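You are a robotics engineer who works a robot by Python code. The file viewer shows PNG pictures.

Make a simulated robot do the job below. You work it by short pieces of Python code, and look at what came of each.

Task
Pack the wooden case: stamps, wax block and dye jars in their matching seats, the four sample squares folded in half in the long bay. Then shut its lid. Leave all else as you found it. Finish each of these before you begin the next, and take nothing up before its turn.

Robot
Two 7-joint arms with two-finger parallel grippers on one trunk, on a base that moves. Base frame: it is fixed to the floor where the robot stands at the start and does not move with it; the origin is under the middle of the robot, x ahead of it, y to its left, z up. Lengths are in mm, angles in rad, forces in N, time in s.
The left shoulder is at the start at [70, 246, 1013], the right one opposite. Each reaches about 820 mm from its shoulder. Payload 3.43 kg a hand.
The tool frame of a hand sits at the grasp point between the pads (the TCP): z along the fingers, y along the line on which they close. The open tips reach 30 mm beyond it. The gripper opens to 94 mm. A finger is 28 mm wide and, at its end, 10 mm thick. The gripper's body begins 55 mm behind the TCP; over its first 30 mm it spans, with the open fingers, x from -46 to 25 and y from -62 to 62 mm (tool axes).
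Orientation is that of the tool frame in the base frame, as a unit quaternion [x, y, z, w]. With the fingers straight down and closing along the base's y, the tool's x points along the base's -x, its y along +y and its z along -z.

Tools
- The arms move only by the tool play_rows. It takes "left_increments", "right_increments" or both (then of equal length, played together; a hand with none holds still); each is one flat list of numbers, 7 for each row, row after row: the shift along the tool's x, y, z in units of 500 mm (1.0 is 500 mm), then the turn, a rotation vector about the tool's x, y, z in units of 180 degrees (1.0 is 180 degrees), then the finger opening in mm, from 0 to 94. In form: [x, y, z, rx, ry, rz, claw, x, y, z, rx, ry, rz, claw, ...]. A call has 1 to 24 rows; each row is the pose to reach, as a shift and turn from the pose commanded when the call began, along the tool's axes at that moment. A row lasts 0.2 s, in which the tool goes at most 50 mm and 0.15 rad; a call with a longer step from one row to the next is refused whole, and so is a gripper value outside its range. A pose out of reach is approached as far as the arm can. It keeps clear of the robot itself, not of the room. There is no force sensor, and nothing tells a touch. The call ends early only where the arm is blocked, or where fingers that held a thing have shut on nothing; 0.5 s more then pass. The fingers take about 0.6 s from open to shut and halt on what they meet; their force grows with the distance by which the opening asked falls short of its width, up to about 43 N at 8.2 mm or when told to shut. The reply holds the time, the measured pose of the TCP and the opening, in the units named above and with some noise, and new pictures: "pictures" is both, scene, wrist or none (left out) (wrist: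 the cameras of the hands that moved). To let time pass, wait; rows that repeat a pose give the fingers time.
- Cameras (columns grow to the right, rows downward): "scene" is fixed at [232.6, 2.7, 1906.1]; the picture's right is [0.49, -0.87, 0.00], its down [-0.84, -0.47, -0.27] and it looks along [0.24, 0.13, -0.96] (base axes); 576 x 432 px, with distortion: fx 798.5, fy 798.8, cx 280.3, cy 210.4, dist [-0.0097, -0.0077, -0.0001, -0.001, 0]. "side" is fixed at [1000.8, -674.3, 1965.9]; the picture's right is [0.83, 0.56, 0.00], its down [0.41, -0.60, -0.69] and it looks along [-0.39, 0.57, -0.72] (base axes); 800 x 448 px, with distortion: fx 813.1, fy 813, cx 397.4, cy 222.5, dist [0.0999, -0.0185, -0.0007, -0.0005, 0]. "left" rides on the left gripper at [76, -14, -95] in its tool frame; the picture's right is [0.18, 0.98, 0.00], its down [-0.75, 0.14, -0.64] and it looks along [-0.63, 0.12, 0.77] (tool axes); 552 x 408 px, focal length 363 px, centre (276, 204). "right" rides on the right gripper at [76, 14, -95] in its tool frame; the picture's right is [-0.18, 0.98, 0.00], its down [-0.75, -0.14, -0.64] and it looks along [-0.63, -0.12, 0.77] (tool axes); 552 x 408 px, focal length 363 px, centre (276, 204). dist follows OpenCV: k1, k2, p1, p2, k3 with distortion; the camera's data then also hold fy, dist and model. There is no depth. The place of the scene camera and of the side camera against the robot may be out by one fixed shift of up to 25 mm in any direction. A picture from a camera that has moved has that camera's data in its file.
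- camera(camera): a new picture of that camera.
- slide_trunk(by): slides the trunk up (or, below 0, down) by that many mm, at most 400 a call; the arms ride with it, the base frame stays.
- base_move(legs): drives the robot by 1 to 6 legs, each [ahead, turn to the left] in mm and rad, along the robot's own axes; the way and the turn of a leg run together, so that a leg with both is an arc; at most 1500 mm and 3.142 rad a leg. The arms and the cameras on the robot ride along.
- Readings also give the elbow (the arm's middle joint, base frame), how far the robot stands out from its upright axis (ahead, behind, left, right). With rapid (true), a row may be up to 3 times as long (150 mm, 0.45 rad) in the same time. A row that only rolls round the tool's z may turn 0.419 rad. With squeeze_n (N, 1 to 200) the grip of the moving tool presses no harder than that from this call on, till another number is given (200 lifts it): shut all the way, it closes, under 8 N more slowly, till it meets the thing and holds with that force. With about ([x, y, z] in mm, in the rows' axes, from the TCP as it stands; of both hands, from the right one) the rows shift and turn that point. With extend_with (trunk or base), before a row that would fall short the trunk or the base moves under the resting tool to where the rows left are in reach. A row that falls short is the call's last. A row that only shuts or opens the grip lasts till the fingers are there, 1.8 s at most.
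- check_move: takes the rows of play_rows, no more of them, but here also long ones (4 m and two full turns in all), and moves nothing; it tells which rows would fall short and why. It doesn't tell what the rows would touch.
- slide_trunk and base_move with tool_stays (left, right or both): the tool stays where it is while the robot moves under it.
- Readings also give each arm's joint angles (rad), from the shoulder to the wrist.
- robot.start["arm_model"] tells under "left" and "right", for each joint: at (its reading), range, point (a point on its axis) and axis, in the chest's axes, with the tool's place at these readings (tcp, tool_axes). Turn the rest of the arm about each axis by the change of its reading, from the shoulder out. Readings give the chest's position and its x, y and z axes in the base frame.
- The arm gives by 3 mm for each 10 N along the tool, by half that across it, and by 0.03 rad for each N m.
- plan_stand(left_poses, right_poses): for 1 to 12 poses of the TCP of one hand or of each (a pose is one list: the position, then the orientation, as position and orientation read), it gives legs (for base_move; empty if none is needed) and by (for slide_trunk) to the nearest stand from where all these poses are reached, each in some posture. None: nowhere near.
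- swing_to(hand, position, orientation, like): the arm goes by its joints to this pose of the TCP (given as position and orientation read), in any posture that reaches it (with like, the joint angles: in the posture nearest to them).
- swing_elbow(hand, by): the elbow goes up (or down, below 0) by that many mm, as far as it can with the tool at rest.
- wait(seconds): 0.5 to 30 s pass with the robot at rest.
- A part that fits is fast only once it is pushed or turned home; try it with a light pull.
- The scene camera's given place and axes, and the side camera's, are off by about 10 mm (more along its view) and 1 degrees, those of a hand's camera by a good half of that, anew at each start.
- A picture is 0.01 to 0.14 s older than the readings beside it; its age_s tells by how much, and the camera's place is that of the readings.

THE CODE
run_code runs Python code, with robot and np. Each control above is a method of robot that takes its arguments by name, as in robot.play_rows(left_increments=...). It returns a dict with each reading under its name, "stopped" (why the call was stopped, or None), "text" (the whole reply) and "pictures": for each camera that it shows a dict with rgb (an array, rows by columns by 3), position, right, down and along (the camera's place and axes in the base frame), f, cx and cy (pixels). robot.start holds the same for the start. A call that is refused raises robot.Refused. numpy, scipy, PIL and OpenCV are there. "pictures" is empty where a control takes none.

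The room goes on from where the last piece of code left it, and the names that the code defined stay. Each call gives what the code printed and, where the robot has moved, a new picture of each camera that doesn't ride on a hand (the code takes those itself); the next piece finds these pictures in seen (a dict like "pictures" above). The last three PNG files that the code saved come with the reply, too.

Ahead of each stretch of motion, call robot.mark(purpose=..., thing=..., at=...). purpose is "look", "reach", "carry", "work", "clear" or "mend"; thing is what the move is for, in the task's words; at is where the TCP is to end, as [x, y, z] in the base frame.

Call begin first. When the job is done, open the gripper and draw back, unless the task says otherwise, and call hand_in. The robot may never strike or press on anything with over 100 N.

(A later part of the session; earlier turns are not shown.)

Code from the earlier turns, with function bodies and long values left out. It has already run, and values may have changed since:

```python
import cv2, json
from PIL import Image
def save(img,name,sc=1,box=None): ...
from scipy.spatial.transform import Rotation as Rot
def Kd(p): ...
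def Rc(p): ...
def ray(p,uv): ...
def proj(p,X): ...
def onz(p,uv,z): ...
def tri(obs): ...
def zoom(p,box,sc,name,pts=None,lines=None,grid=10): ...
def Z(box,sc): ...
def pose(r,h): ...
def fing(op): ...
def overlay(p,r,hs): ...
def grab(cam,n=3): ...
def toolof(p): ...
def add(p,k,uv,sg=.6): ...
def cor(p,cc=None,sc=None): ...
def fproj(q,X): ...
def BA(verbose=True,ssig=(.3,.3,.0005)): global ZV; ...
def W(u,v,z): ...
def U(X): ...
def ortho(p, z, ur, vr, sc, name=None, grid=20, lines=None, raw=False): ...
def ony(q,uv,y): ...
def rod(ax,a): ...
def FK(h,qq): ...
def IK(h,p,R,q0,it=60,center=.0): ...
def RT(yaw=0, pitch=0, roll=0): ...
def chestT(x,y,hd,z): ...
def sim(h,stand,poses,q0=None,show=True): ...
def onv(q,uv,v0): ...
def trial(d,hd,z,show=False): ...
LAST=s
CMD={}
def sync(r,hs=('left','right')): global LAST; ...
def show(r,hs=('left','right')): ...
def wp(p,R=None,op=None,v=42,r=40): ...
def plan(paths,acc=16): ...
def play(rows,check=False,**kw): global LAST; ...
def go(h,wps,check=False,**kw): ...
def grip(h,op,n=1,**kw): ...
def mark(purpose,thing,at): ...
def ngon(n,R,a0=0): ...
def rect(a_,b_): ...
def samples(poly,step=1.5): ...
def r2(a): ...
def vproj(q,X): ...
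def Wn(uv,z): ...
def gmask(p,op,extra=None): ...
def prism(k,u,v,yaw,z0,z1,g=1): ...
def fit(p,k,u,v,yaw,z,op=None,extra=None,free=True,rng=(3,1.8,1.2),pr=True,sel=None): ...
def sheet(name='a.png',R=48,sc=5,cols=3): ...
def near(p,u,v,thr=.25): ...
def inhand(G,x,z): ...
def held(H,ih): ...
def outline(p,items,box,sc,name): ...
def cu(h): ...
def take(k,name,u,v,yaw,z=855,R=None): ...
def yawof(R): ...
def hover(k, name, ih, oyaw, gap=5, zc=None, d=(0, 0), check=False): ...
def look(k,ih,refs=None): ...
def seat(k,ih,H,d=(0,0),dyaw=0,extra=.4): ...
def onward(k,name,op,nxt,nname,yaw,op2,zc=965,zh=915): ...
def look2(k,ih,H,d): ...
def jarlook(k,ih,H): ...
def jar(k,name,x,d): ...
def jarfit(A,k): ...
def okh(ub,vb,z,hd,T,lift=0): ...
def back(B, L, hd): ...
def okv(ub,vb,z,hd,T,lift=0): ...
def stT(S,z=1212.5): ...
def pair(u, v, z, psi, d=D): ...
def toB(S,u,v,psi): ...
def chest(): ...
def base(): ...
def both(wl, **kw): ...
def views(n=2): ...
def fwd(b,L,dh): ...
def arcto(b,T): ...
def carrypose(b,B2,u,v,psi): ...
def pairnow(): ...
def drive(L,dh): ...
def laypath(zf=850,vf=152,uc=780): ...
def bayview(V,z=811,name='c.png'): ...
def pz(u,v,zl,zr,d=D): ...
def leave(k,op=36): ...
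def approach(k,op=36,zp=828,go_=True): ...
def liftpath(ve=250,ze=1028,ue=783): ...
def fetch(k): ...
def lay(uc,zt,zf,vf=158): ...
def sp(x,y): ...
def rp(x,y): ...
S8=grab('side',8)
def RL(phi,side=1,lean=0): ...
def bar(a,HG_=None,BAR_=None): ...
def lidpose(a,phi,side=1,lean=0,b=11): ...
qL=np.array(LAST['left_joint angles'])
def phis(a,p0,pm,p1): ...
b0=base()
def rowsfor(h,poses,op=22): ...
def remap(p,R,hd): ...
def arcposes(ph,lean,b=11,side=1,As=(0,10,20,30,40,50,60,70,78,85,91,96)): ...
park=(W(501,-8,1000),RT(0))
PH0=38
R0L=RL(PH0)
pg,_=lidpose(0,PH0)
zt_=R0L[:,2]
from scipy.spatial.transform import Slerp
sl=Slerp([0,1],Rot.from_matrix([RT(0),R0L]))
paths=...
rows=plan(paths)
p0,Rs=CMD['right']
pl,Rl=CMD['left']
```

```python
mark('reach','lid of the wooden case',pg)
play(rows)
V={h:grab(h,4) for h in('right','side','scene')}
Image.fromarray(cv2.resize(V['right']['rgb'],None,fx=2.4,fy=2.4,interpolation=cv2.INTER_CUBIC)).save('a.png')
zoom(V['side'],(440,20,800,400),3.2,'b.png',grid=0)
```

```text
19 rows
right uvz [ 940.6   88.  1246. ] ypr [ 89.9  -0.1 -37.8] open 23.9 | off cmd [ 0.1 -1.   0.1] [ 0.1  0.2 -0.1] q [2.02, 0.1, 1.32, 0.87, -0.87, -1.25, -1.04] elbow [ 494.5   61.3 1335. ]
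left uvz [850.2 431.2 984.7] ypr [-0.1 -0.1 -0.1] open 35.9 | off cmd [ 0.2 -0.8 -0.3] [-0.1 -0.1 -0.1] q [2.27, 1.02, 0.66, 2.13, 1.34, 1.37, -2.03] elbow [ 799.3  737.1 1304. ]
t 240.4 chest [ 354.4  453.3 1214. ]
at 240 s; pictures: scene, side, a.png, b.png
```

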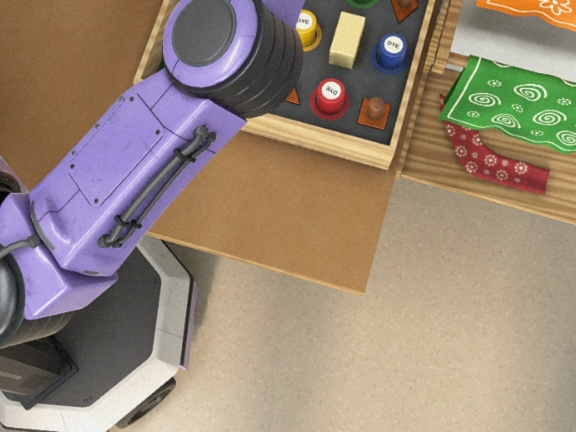

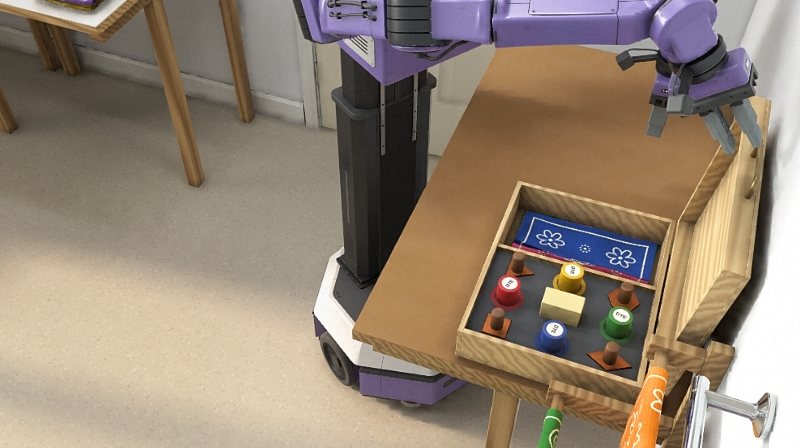

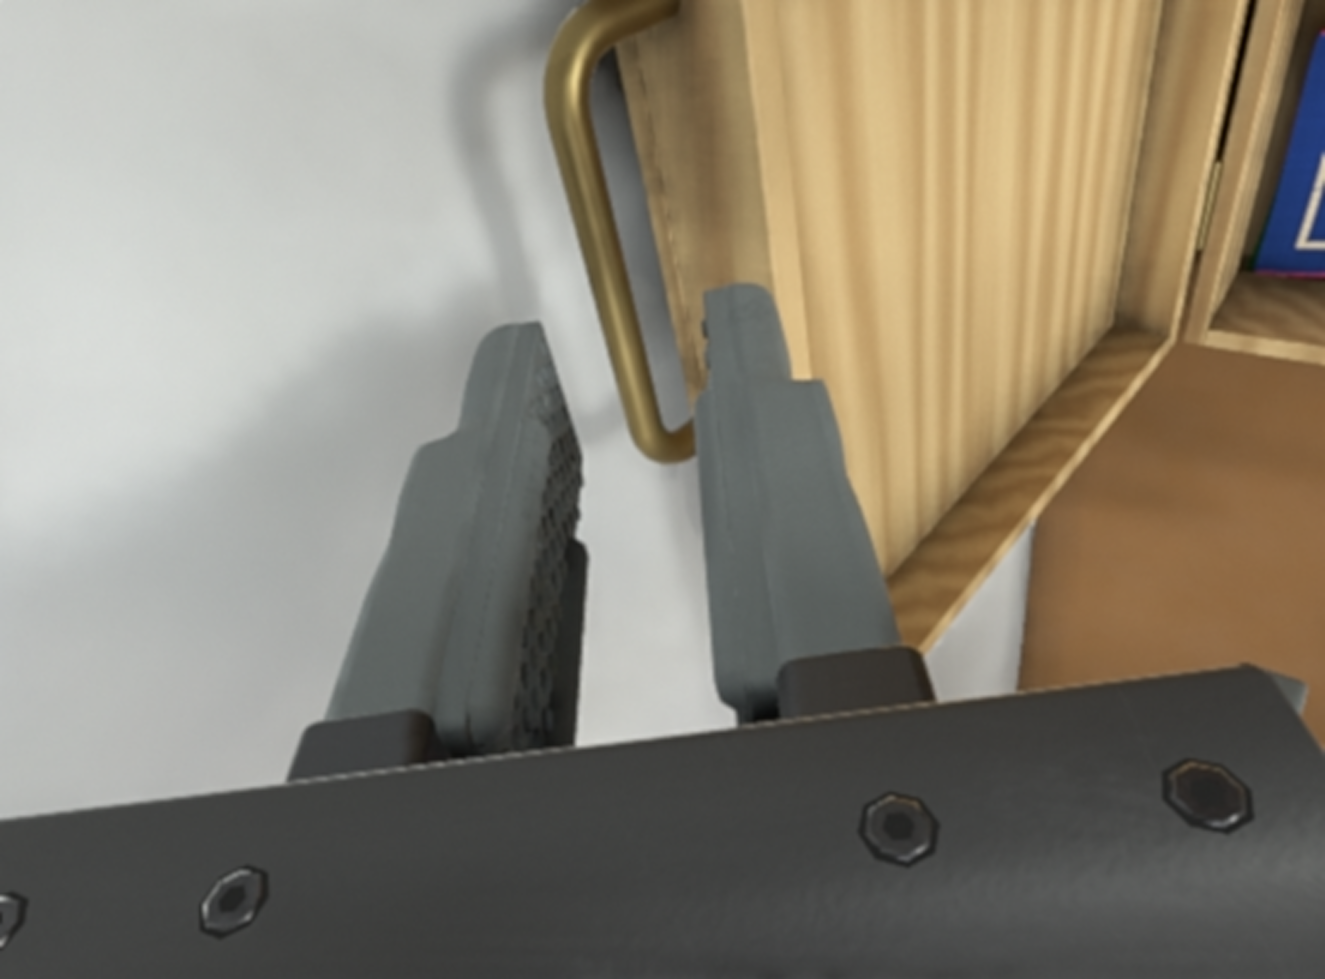

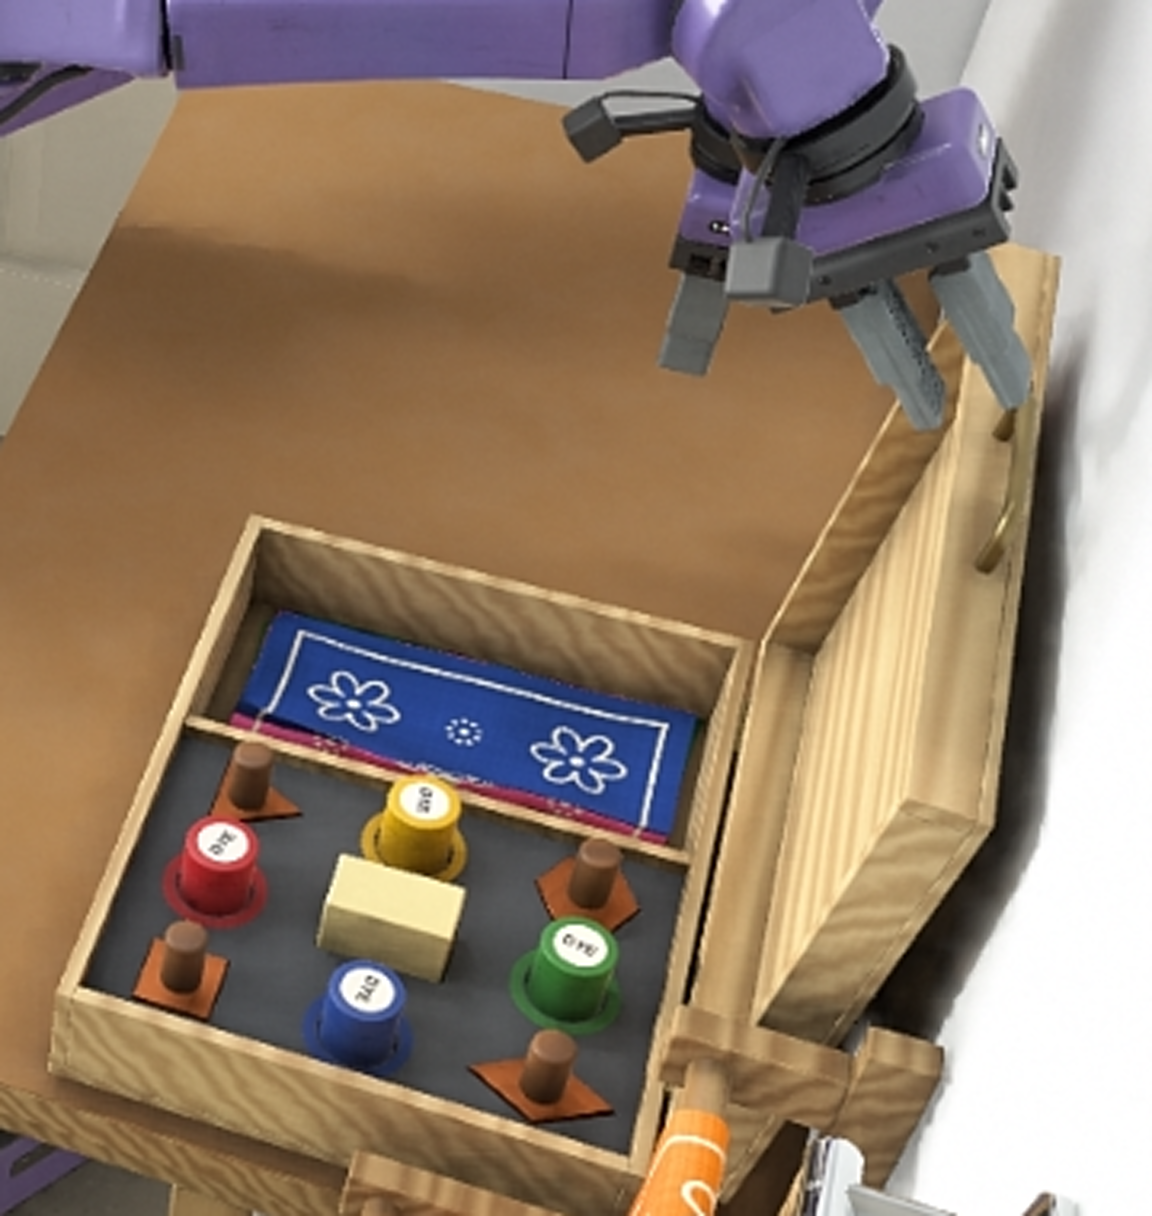

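```python
from scipy.optimize import least_squares
cr=cor(V['right']); cs=cor(S8); cs2=cor(V['side'])
def handle(u,z,vc=89,hl=45,h=25,r=10,tilt=6.3):
    n=np.array([np.sin(np.radians(tilt)),0,np.cos(np.radians(tilt))]); c=np.array([u,vc,z]); ev=np.array([0,1.,0]); P=[]
    for t in np.linspace(0,h-r,8): P.append(c-ev*hl+n*(t-h))
    for a in np.linspace(0,np.pi/2,10): P.append(c-ev*(hl-r+r*np.cos(a))+n*(r*np.sin(a)-r))
    for t in np.linspace(-hl+r,hl-r,30): P.append(c+ev*t)
    for a in np.linspace(np.pi/2,0,10): P.append(c+ev*(hl-r+r*np.cos(a))+n*(r*np.sin(a)-r))
    for t in np.linspace(h-r,0,8): P.append(c+ev*hl+n*(t-h))
    return np.array([W(*p) for p in P])
def dpoly(pts,poly):
    a=poly[:-1];d=poly[1:]-a; out=[]
    for p in pts:
        t=np.clip(((p-a)*d).sum(1)/np.maximum((d*d).sum(1),1e-9),0,1); e=p-(a+d*t[:,None]); k=np.argmin((e*e).sum(1)); out.append(np.linalg.norm(e[k])*np.sign(np.cross(d[k],e[k]) or 1))
    return np.array(out)
pr=(np.array([(640,8),(600,22),(575,55),(568,105),(590,200),(615,300),(640,400),(655,440),(675,445),(692,437)])+.5)/2.4-.5
ps=np.array([(735+x/14,130+y/14) for x,y in [(258,355),(290,290),(325,225),(358,250),(352,350),(335,480),(312,620),(295,720),(260,800),(215,870),(180,925)]])-.5
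def res(x):
    H=handle(x[0],x[1],x[2],x[3],x[4],x[5]); A=vproj(cr,H); B=vproj(cs,H)+x[6:8]
    return np.r_[dpoly(pr,A)/1.5,dpoly(ps,B)/.5,(B[-1]-ps[0])/.7,(B[0]-ps[-1])/.7,x[6:8]/1.5,(x[2]-87.5)/1.5]
f=least_squares(res,[983,1191.5,88,45,25,10,0,0]); print(np.round(f.x,1),np.round(f.fun,1)); print('sd',np.round(np.sqrt(np.diag(np.linalg.inv(f.jac.T@f.jac))),1))
im=cv2.resize(V['right']['rgb'],None,fx=2.4,fy=2.4,interpolation=cv2.INTER_CUBIC)
def dr(im,q,X,col,sc=2.4,o=(0,0)):
    P=((vproj(q,np.array(X))+.5-o)*sc).astype(np.int32); cv2.polylines(im,[P],False,col,1,cv2.LINE_AA)
dr(im,cr,handle(*f.x[:6]),(255,0,0)); dr(im,cr,handle(983,1191.5),(0,0,255))
pT=np.array(LAST['right_position']); RTn=Rot.from_quat(LAST['right_orientation']).as_matrix()
for sgn in(1,-1):
    dr(im,cr,[pT+RTn@[x,sgn*y,z] for x,y,z in [(14,12,0),(14,12,30),(-14,12,30),(-14,22,30),(14,22,30),(14,12,30)]],(0,255,0))
dr(im,cr,[W(962.6,-50,1168.5),W(962.6,279,1168.5),W(931,279,873),W(931,0,873)],(255,0,255)); dr(im,cr,[W(995.3,0,1165.5),W(995.3,279,1165.5)],(255,0,255))
Image.fromarray(im).save('a.png')
```

```text
[ 985.  1198.1   87.6   44.1   27.1   11.9   -2.5    0.5] [-0.7  0.3 -0.2 -0.   0.2  0.2  0.2  0.1 -0.4 -0.3 -0.6  0.4  1.2 -0.7  0.2  0.1 -0.8  0.1  0.4  0.3  0.5 -0.6  0.2 -0.2 -0.3 -1.6  0.4  0. ]
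sd [1.3 1.3 0.8 0.5 1.3 1.7 0.8 0.8]
at 240 s; pictures: a.png
```

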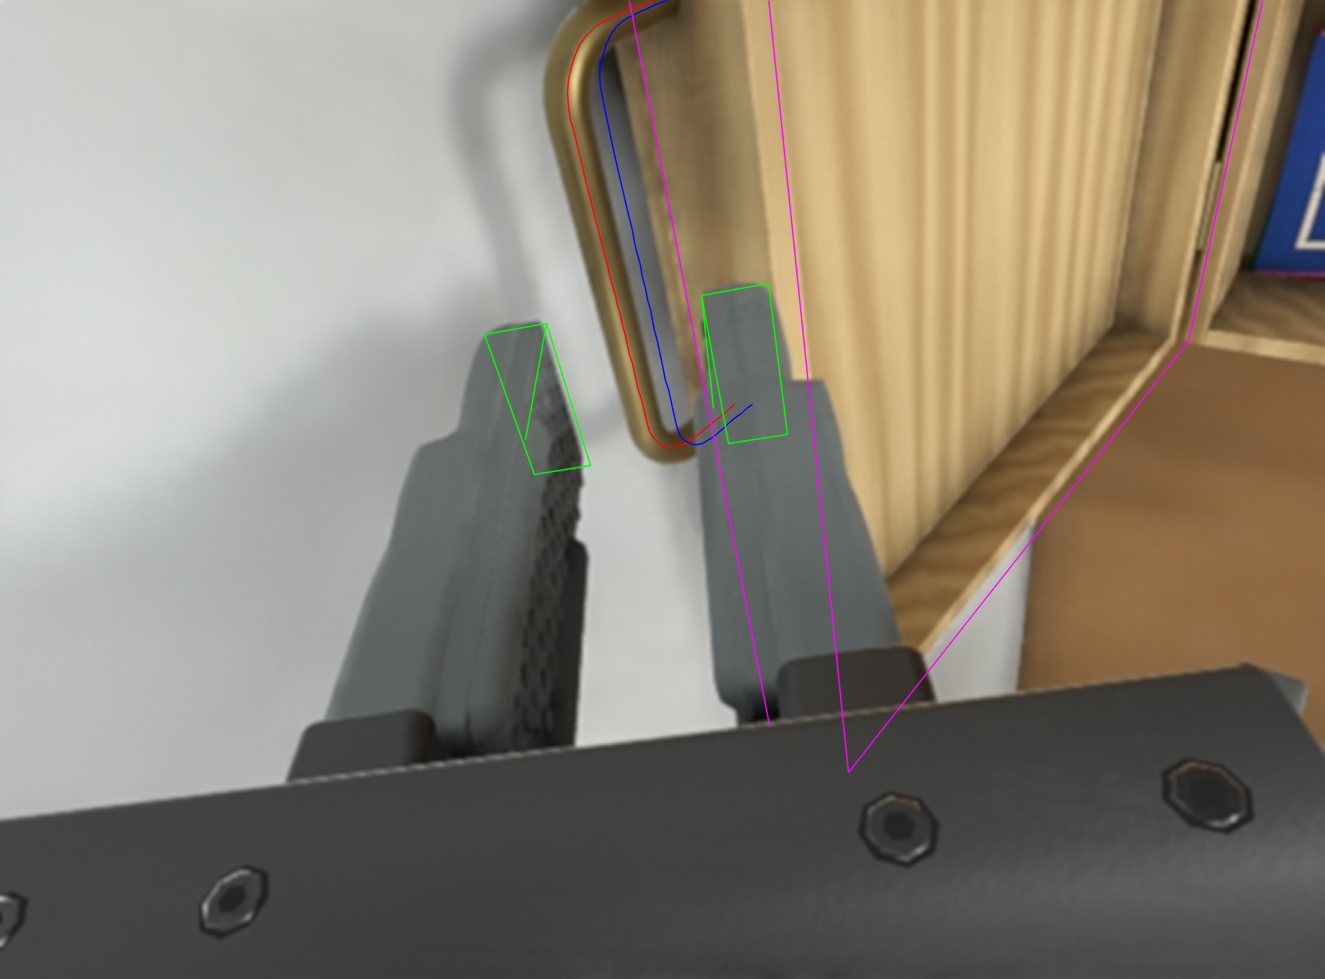

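```python
S9=grab('side',8); cs2=cor(S9)
box=(695,85,780,205); sc=10
im=cv2.resize(S9['rgb'][box[1]:box[3],box[0]:box[2]],None,fx=sc,fy=sc,interpolation=cv2.INTER_CUBIC); im0=im.copy()
for sgn in(1,-1):
    dr(im,cs2,[pT+RTn@[x,sgn*y,z] for x,y,z in [(14,12,0),(14,12,30),(-14,12,30),(-14,22,30),(14,22,30),(14,12,30)]],(0,255,0),sc,box[:2])
dr(im,cs2,handle(*f.x[:6]),(255,0,0),sc,box[:2])
Image.fromarray(np.hstack([im0,im])).save('a.png')
zoom(V['right'],(440,0,552,180),7,'b.png',grid=10)
```

```text
at 240 s; pictures: a.png, b.png
```

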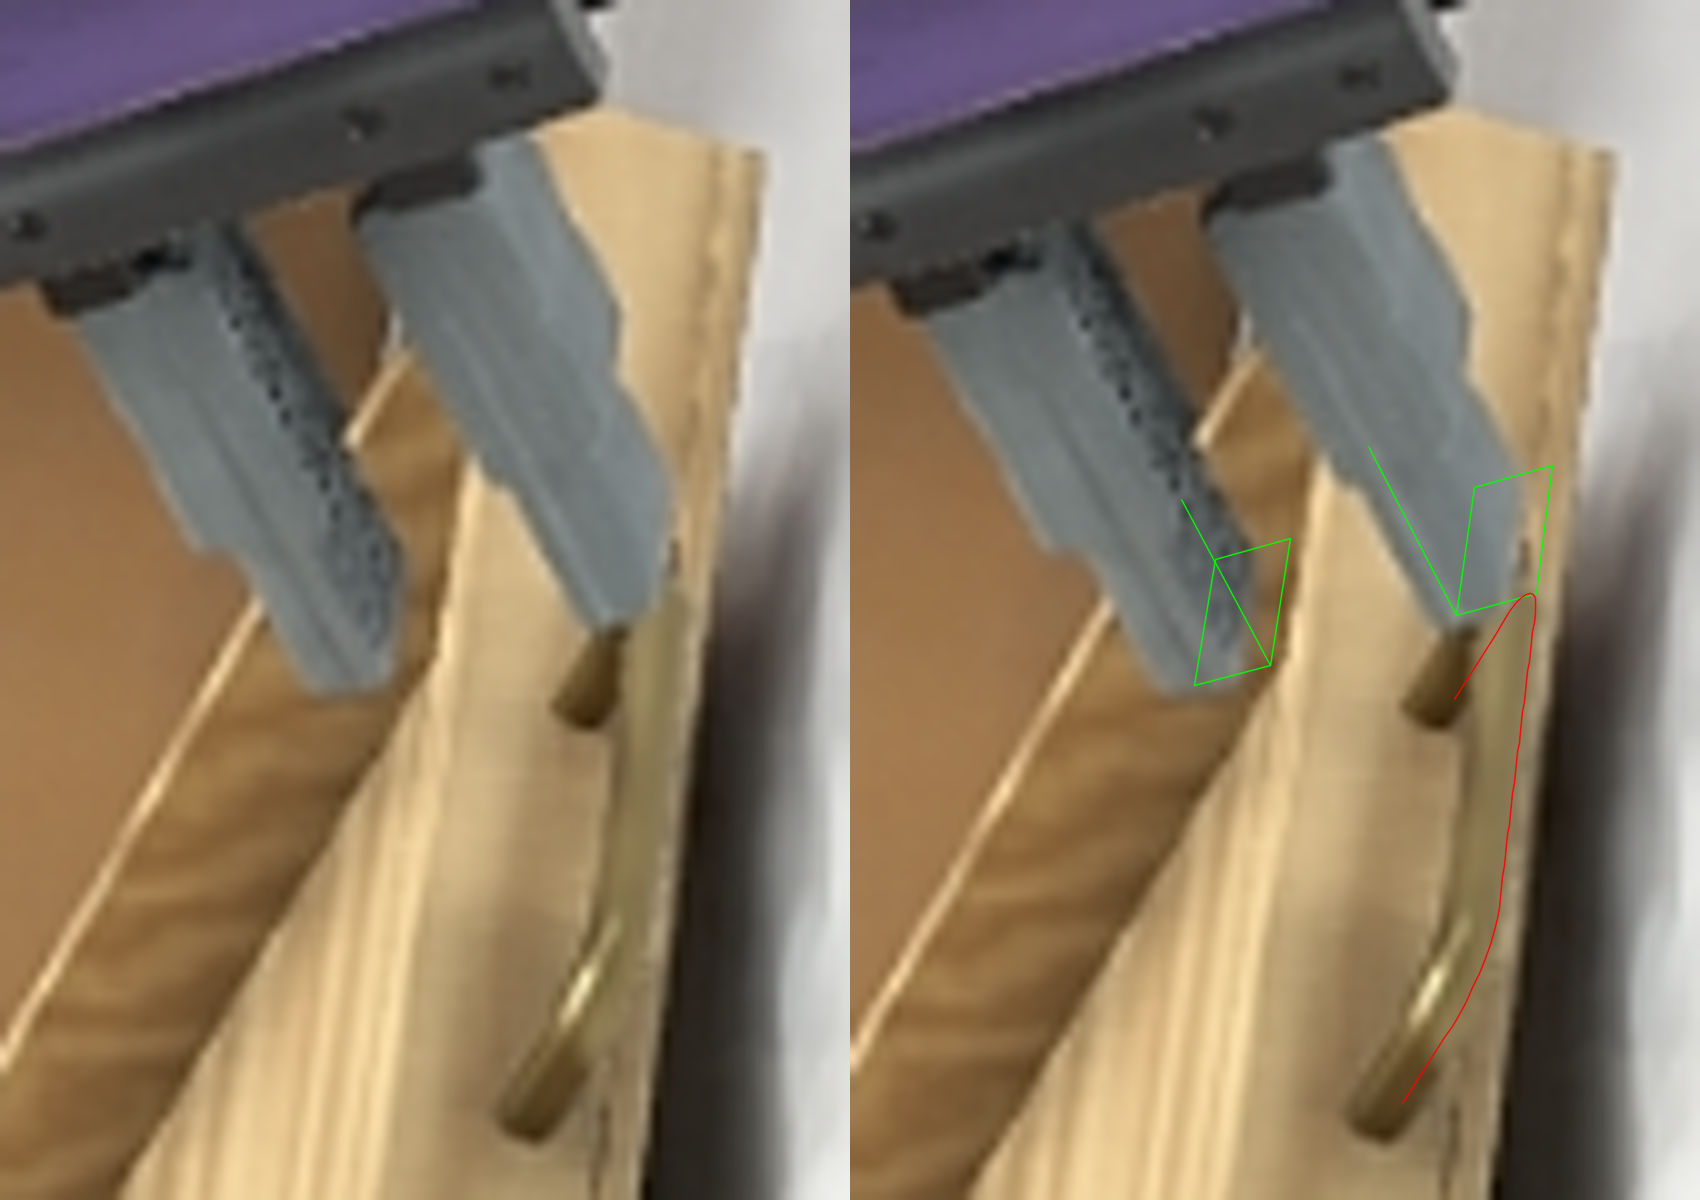

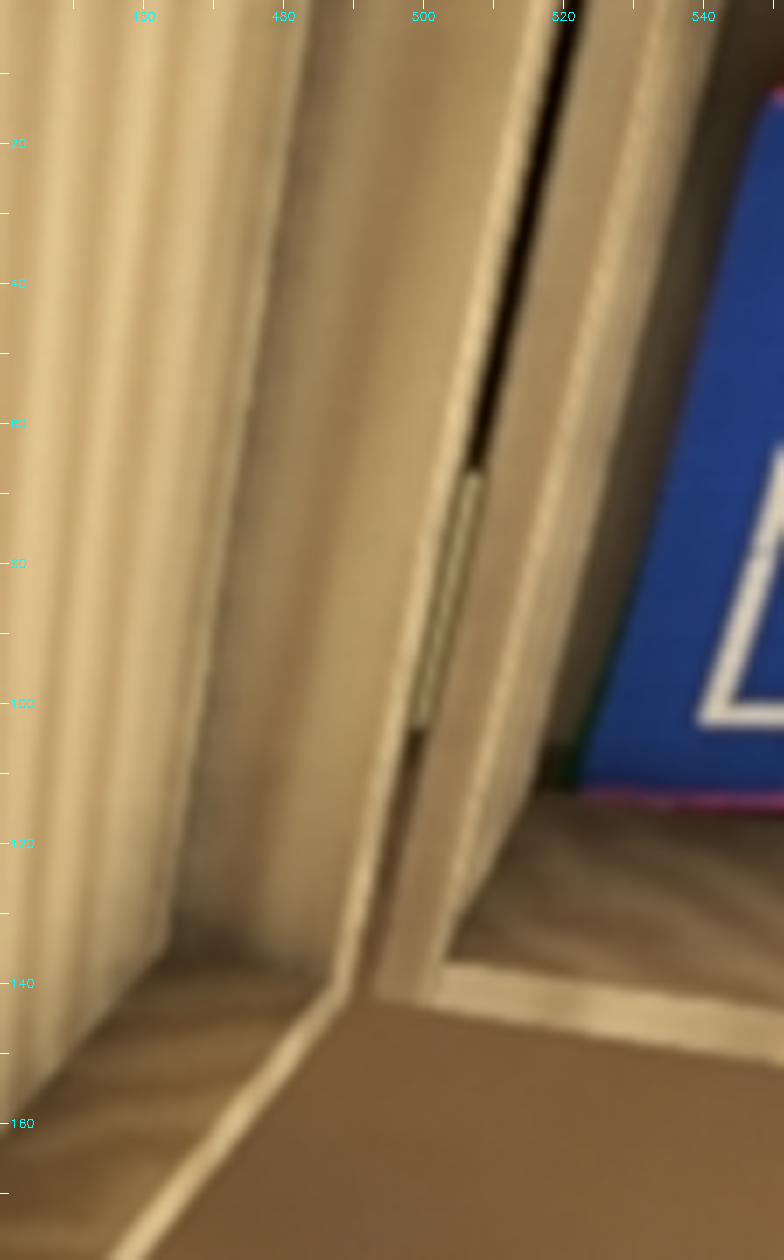

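```python
print('knuckle',np.round(U(onz(cr,[(503.5,85),(491,142),(493,142),(501,142)],873)),1))
BAR=np.array([984.8,1198.0]); VB=87.5; HG=np.array([933.,874.5])
pg,_=lidpose(0,PH0,b=12); print(np.round(U(pg),1), 'bar in tool',np.round(RTn.T@(W(BAR[0],VB,BAR[1])-pT),1))
mark('reach','lid of the wooden case',pg)
go('right',[wp(pg-zt_*28,R0L,20,16,10),wp(pg,R0L,20,10,0)])
Vg=grab('right',2)
Image.fromarray(cv2.resize(Vg['rgb'],None,fx=2.4,fy=2.4,interpolation=cv2.INTER_CUBIC)).save('a.png')
```

```text
knuckle [[934.3 208.6 873. ]
 [934.8 279.9 873. ]
 [932.8 279.5 873. ]
 [924.6 277.9 873. ]]
[ 973.7   87.5 1212.2] bar in tool [ 0.5 -5.5 65. ]
5 rows
right uvz [ 973.6   86.6 1211.9] ypr [ 89.9  -0.1 -37.8] open 19.9 | off cmd [-0.1 -0.9 -0.3] [ 0.1  0.2 -0.1] q [1.92, -0.05, 1.32, 0.61, -0.86, -1.23, -1.16] elbow [ 525.7   94.2 1305. ]
t 242.0 chest [ 354.3  453.4 1214. ]
at 242 s; pictures: scene, side, a.png
```

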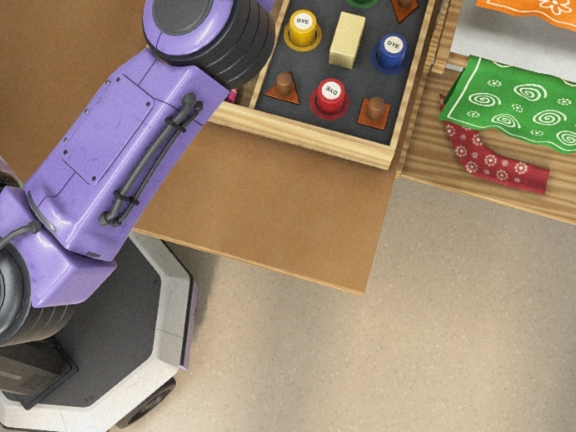

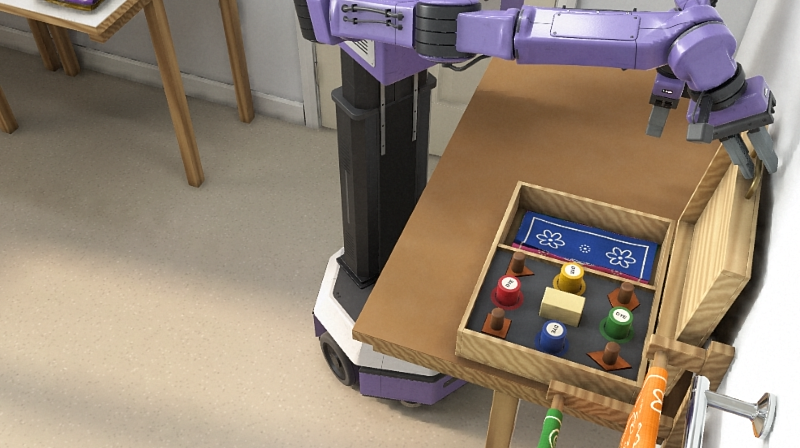

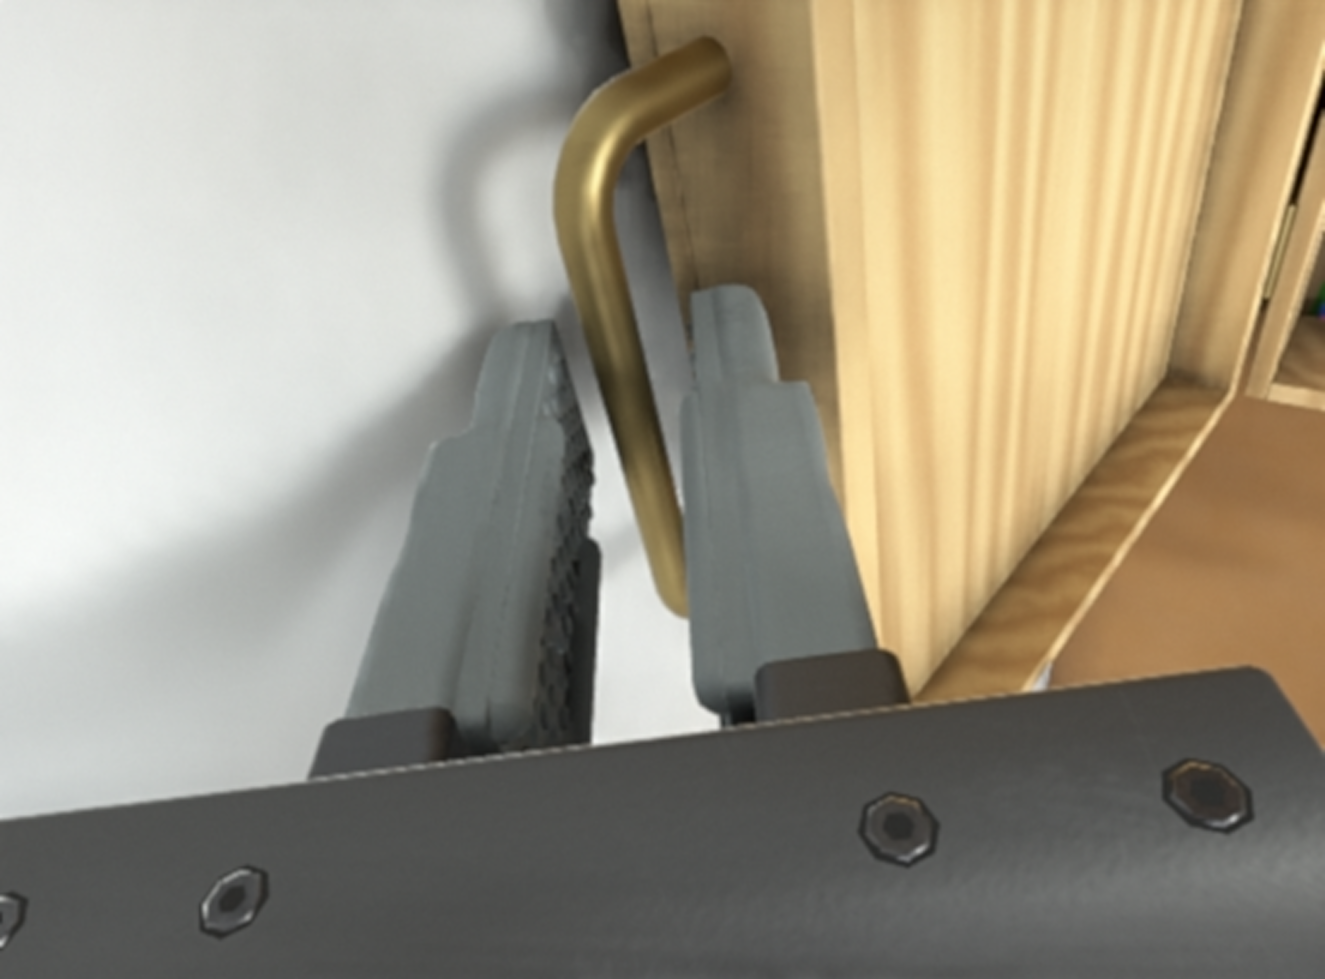

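```python
cg=cor(Vg)
pr2=(np.array([(712,66),(660,93),(615,120),(590,155),(584,200),(594,270),(615,360),(640,455),(660,530),(675,590)])+.5)/2.4-.5
def res(x):
    H=handle(x[0],x[1],x[2],x[3],x[4],x[5],7); A=vproj(cr,H); C=vproj(cg,H); B=vproj(cs,H)+x[6:8]
    return np.r_[dpoly(pr,A)/1.2,dpoly(pr2,C)/1.2,(C[0]-pr2[0])/2,dpoly(ps,B)/.5,(B[-1]-ps[0])/.7,(B[0]-ps[-1])/.7,(x[6:8]-[-2.6,1.8])/1.]
f=least_squares(res,[985,1198,88,45,27,12,-2,1]); print(np.round(f.x,1),np.round(f.fun,1)); print('sd',np.round(np.sqrt(np.diag(np.linalg.inv(f.jac.T@f.jac))),1))
pT=np.array(LAST['right_position']); RTn=Rot.from_quat(LAST['right_orientation']).as_matrix()
print('bar in tool',np.round(RTn.T@(W(f.x[0],f.x[2],f.x[1])-pT),1))
im=cv2.resize(Vg['rgb'],None,fx=2.4,fy=2.4,interpolation=cv2.INTER_CUBIC); dr(im,cg,handle(*f.x[:6],7),(255,0,0)); Image.fromarray(im).save('a.png')
print(np.round(U(onz(cg,(np.array([(1280,252),(1237,397),(1243,397)])+.5)/2.4-.5,873)),1))
print(tri([(cg,(np.array((1290,206))+.5)/2.4-.5),(cr,(507,67))]))
```

```text
[ 985.1 1198.7   87.4   44.1   27.4   12.5   -2.6    0.9] [-1.1  0.1 -0.6 -0.8 -0.8 -0.6 -0.5 -0.3 -0.4 -0.4  0.5  0.   0.2  1.  -0.4 -0.2  0.7  0.7  0.6  1.2 -0.2  0.2 -0.9  0.3  1.4 -0.8  0.1 -0.1 -0.9 -0.   0.4
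  0.4  0.7 -1.1  0.5 -0.6  0.1 -0.  -0.9]
sd [1.  1.  0.8 0.5 0.6 0.9 0.6 0.6]
bar in tool [-0.8 -1.  17.5]
[[934.  209.2 873. ]
 [935.2 281.5 873. ]
 [932.9 280.9 873. ]]
(array([868.1, 394. , 874.8]), [0.3, 0.3])
at 242 s; pictures: a.png
```

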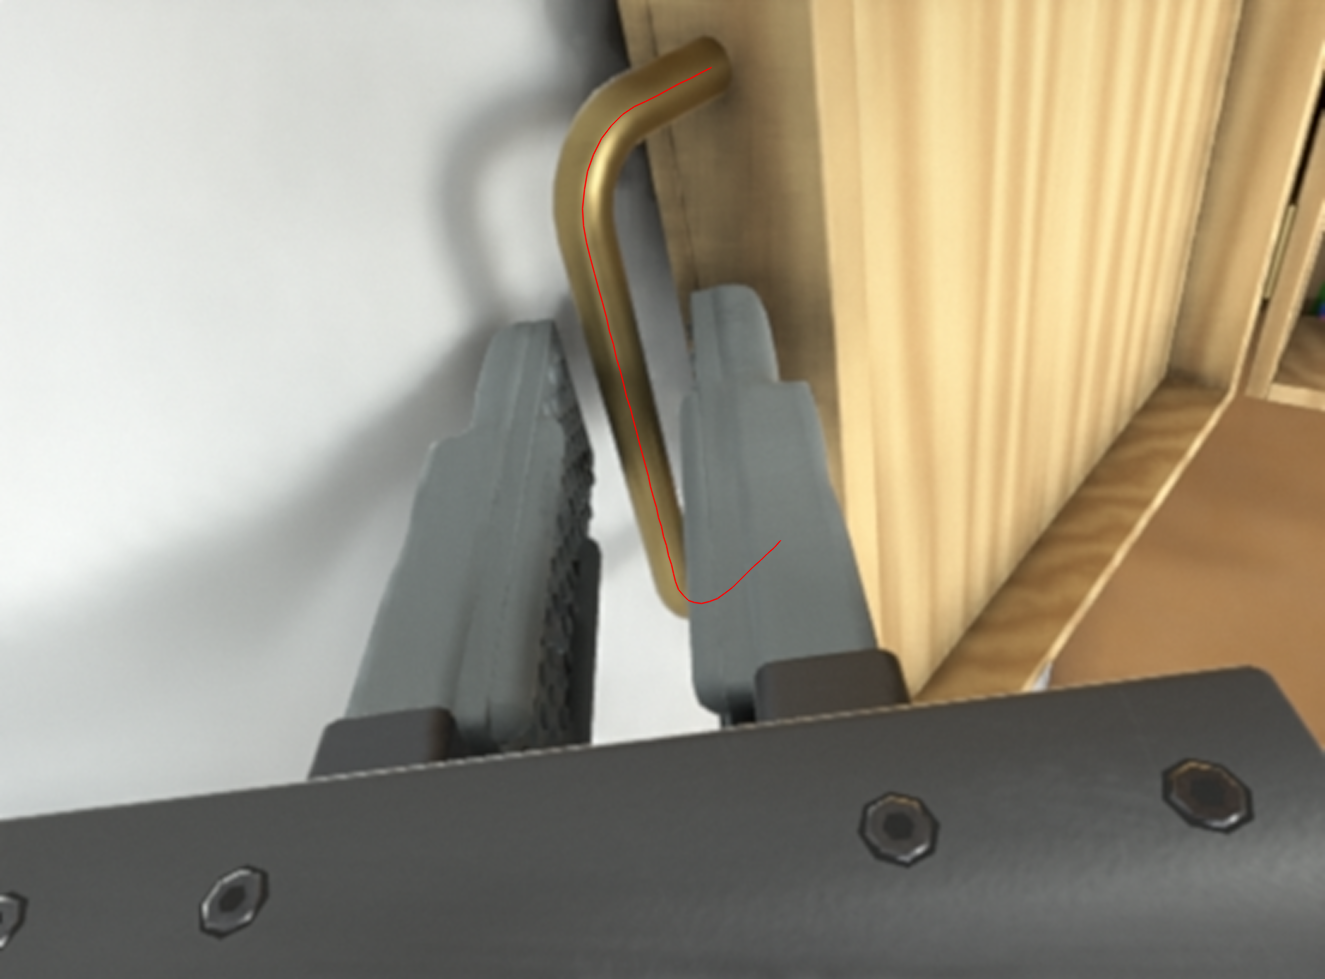

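```python
HG=np.array([934.5,874.8]); BAR=np.array([984.8,1198.0])
phi_=lambda a: np.interp(a,[0,45,72,96,100],[38,35,33,43,43])
def arcrows(As,op=0): return rowsfor('right',[lidpose(a,phi_(a),b=12) for a in As],op)
r=play({'right':arcrows(np.linspace(4,97,24))},check=True)
assert 'every row is in reach' in r['text']
mark('work','lid of the wooden case',lidpose(96,43,b=12)[0])
r=grip('right',0,squeeze_n=22)
assert 3<r['right_opening']<12
play({'right':arcrows([1,3.5,7,11,15,18.5,20.5])})
Vg=grab('right',2); Image.fromarray(cv2.resize(Vg['rgb'],None,fx=2,fy=2,interpolation=cv2.INTER_CUBIC)).save('a.png')
```

```text
24 rows: every row is in reach
1 rows
right uvz [ 973.5   86.2 1211.8] ypr [ 89.7  -0.3 -37.9] open 7.7 | off cmd [-0.2 -1.3 -0.4] [ 0.2  0.2 -0.3] q [1.92, -0.05, 1.32, 0.62, -0.86, -1.23, -1.16] elbow [ 525.4   93.2 1305. ]
t 242.7 chest [ 354.3  453.2 1214. ]
7 rows
right uvz [ 856.4   86.4 1209.4] ypr [ 89.8  -0.3 -37.1] open 7.8 | off cmd [-1.3 -1.1 -0.2] [ 0.4 -0.4 -0.2] q [2.12, 0.44, 1.25, 1.46, -1.02, -1.12, -0.83] elbow [ 418.8   -4.3 1350. ]
t 244.6 chest [ 353.7  453.6 1214.5]
at 245 s; pictures: scene, side, a.png
```

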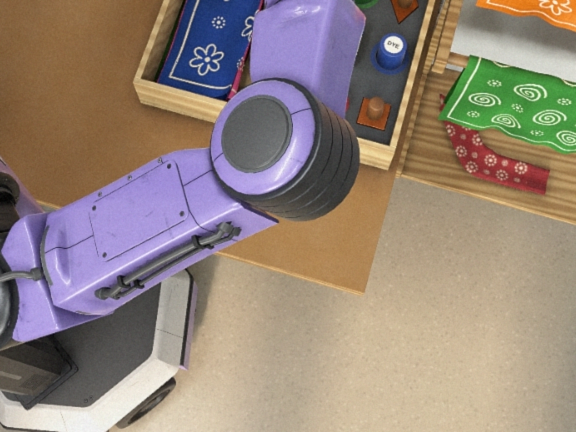

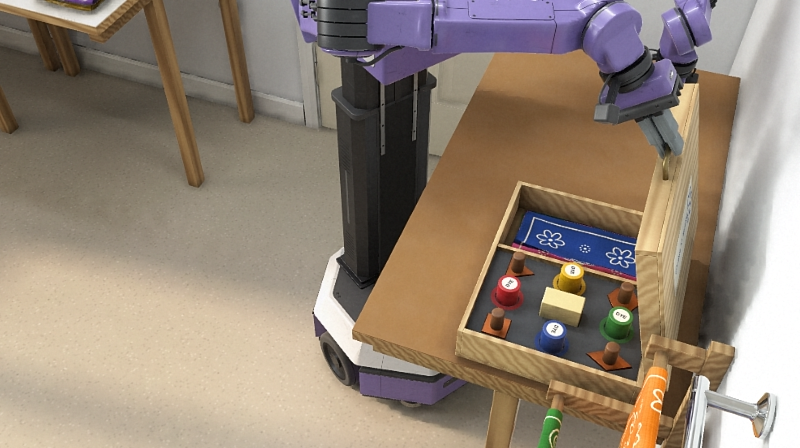

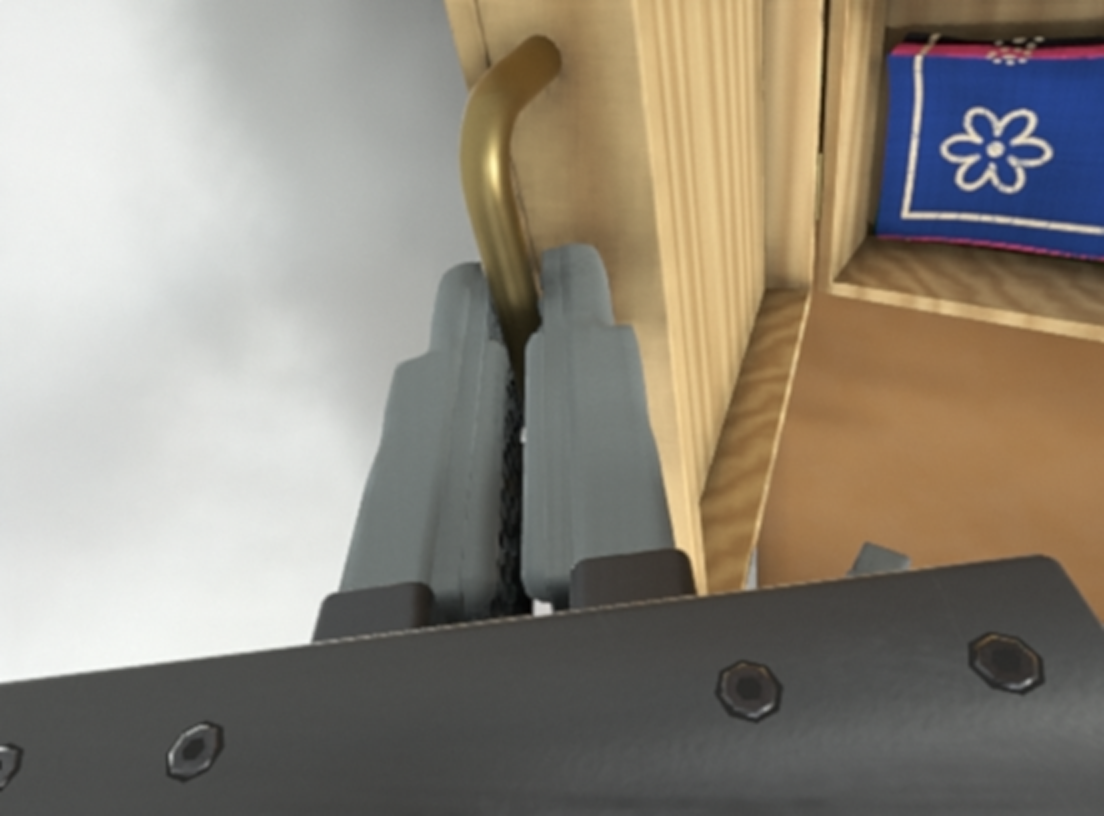

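```python
As=[22.5,26,30.5,35.5,40.5,45.5,50.5,55.5,60,64.5,68.5,72.5,76,79.5,82.5,85.5,88,90,91.5,92.5]
rows={'right':arcrows(As)}; r=play(rows,check=True); assert 'every row is in reach' in r['text']
play(rows)
Vg=grab('right',2); Image.fromarray(cv2.resize(Vg['rgb'],None,fx=2,fy=2,interpolation=cv2.INTER_CUBIC)).save('a.png')
Vs=grab('side',3); zoom(Vs,(420,130,720,420),4,'b.png',grid=0)
```

```text
20 rows: every row is in reach
20 rows
right uvz [596.5  86.9 924.2] ypr [ 90.3   0.1 -41.6] open 7.8 | off cmd [-0.9 -0.6 -0.2] [-0.1 -0.1  0.3] q [1.79, 1.25, 0.76, 2.44, -2.53, -0.77, -0.24] elbow [ 218.5  -76.1 1217. ]
t 249.0 chest [ 353.4  453.  1213.2]
at 249 s; pictures: scene, side, a.png, b.png
```

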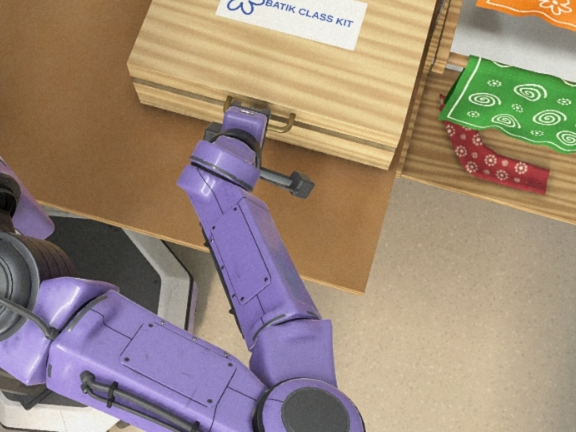

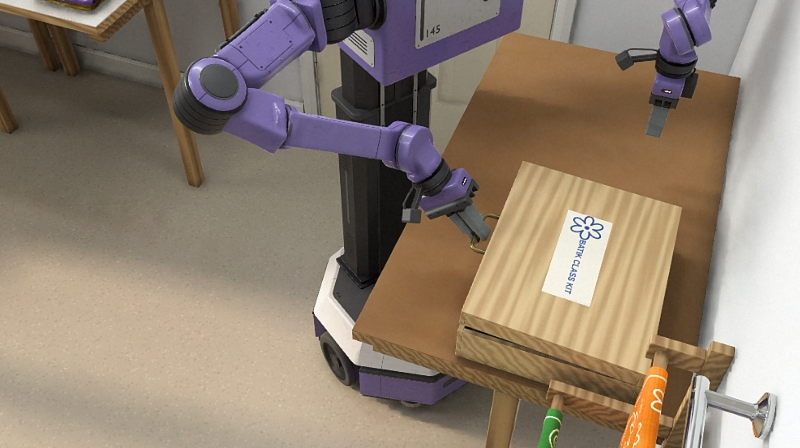

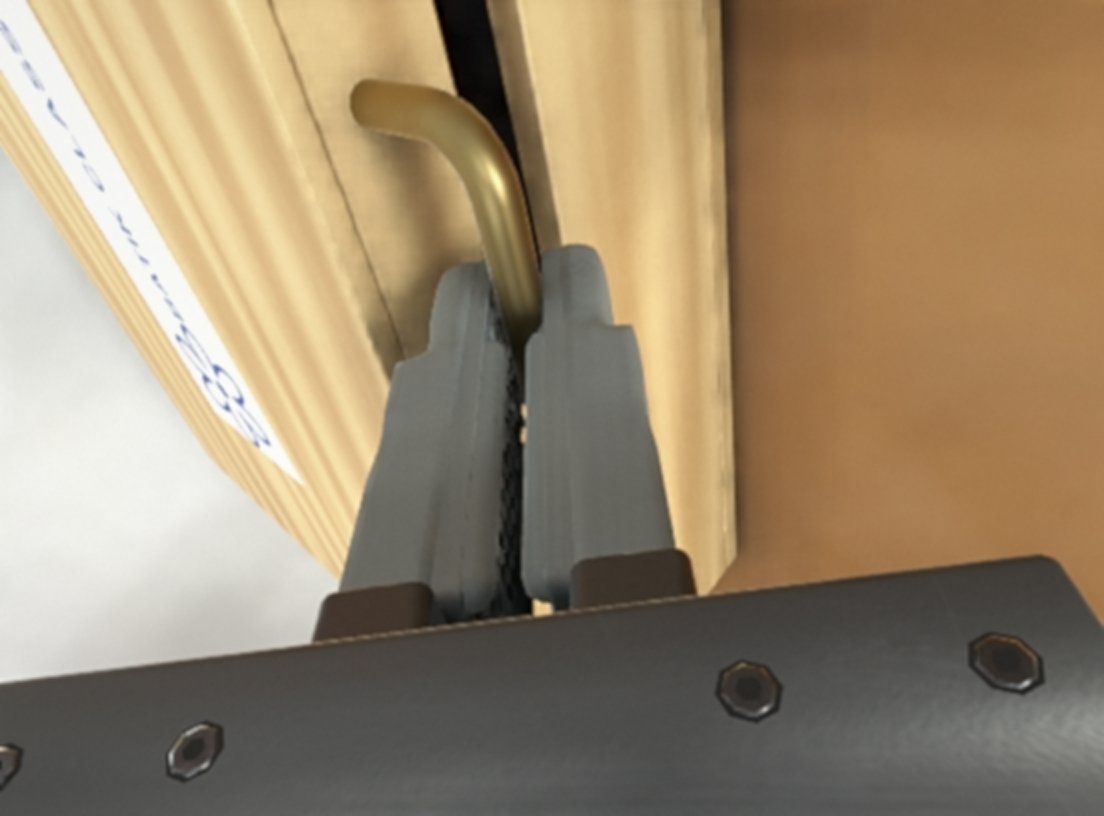

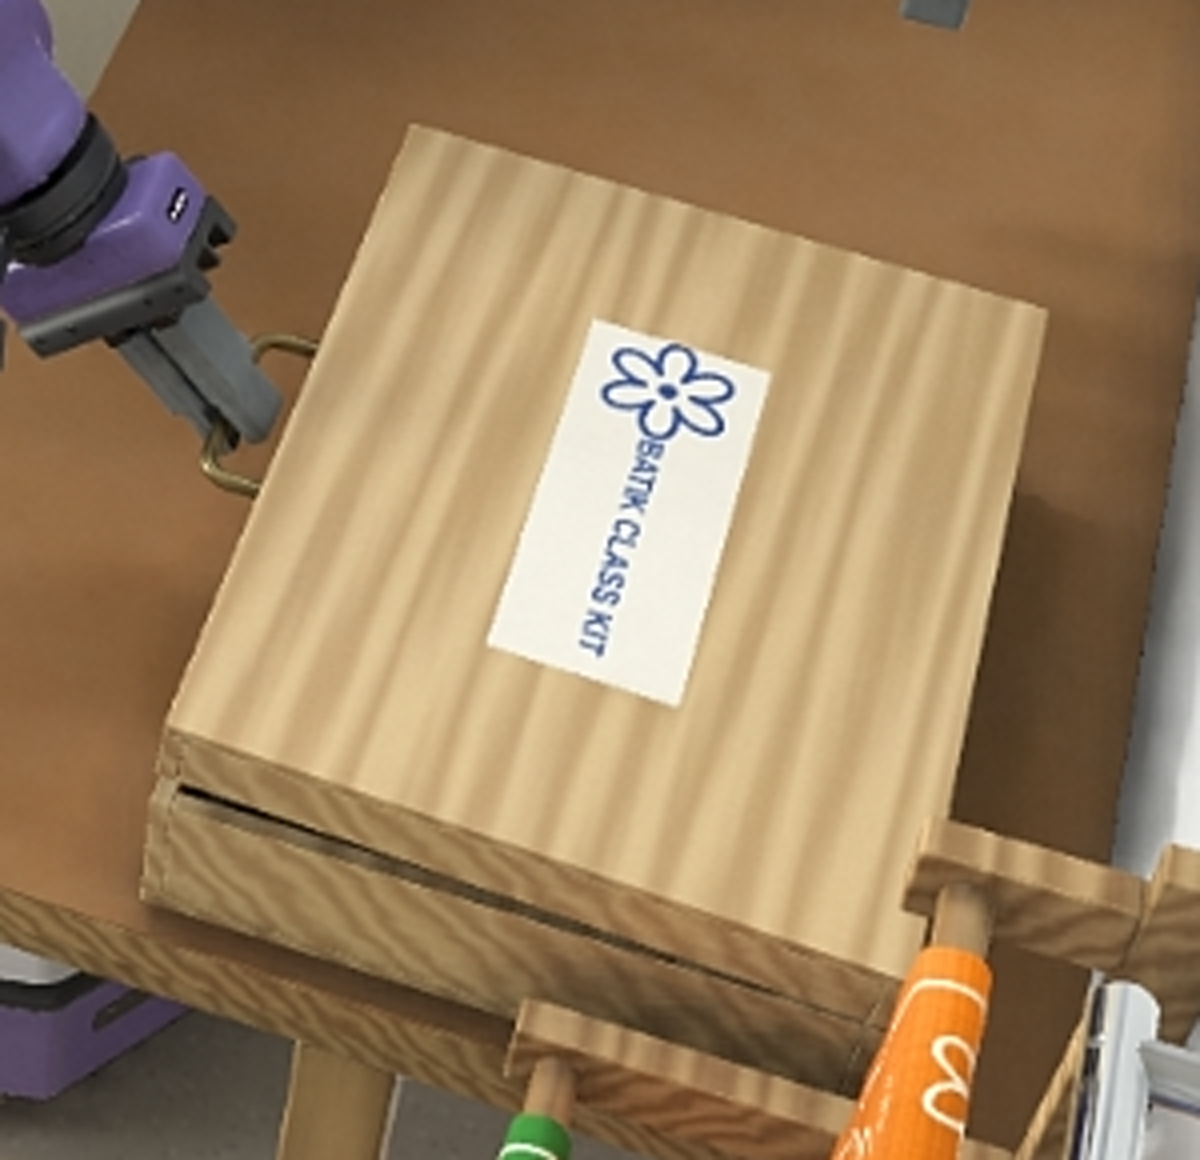

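```python
cg=cor(Vg)
def onu(q,uv,u0):
    v=U(ray(q,uv)); c0=U(q['position']); t=(u0-c0[0])/v[:,0]; return c0+v*t[:,None]
px=lambda L:(np.array(L)+.5)/2-.5
for u0 in (634,636,638):
    print(u0,np.round(onu(cg,px([(436,2),(455,85),(518,2),(555,200),(722,2),(735,540),(368,102)]),u0),1).tolist())
print(bar(92.5),bar(95.5),bar(96),bar(96.5))
```

```text
634 [[634.0, 33.4, 891.5], [634.0, 46.7, 891.9], [634.0, 38.4, 872.3], [634.0, 77.8, 872.5], [634.0, 57.2, 800.9], [634.0, 265.5, 804.0], [634.0, 43.1, 910.6]]
636 [[636.0, 33.8, 889.8], [636.0, 47.4, 890.3], [636.0, 38.9, 870.3], [636.0, 79.0, 870.5], [636.0, 58.1, 797.6], [636.0, 270.2, 800.7], [636.0, 43.7, 909.4]]
638 [[638.0, 34.2, 888.2], [638.0, 48.0, 888.7], [638.0, 39.4, 868.3], [638.0, 80.2, 868.5], [638.0, 58.9, 794.3], [638.0, 274.9, 797.5], [638.0, 44.3, 908.1]]
[609.4 911. ] [608.  893.9] [607.8 891. ] [607.7 888.2]
at 249 s; pictures: none, as the robot has not moved
```

```python
rows={'right':arcrows([93.4,94.5,95.4,96.0,96.4,96.7])}; r=play(rows,check=True); assert 'every row is in reach' in r['text']
play(rows)
Vg=grab('right',3); Image.fromarray(cv2.resize(Vg['rgb'],None,fx=2,fy=2,interpolation=cv2.INTER_CUBIC)).save('a.png')
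Vs=grab('side',3); zoom(Vs,(420,130,720,420),4,'b.png',grid=0)
```

```text
6 rows: every row is in reach
6 rows
right uvz [594.5  87.  903.8] ypr [ 90.3   0.2 -43.5] open 7.7 | off cmd [-0.9 -0.5  3.6] [-0.  -0.5  0.3] q [1.69, 1.24, 0.78, 2.4, -2.71, -0.73, -0.15] elbow [ 221.4  -76.8 1206. ]
t 250.5 chest [ 352.8  453.7 1213.5]
at 251 s; pictures: scene, side, a.png, b.png
```

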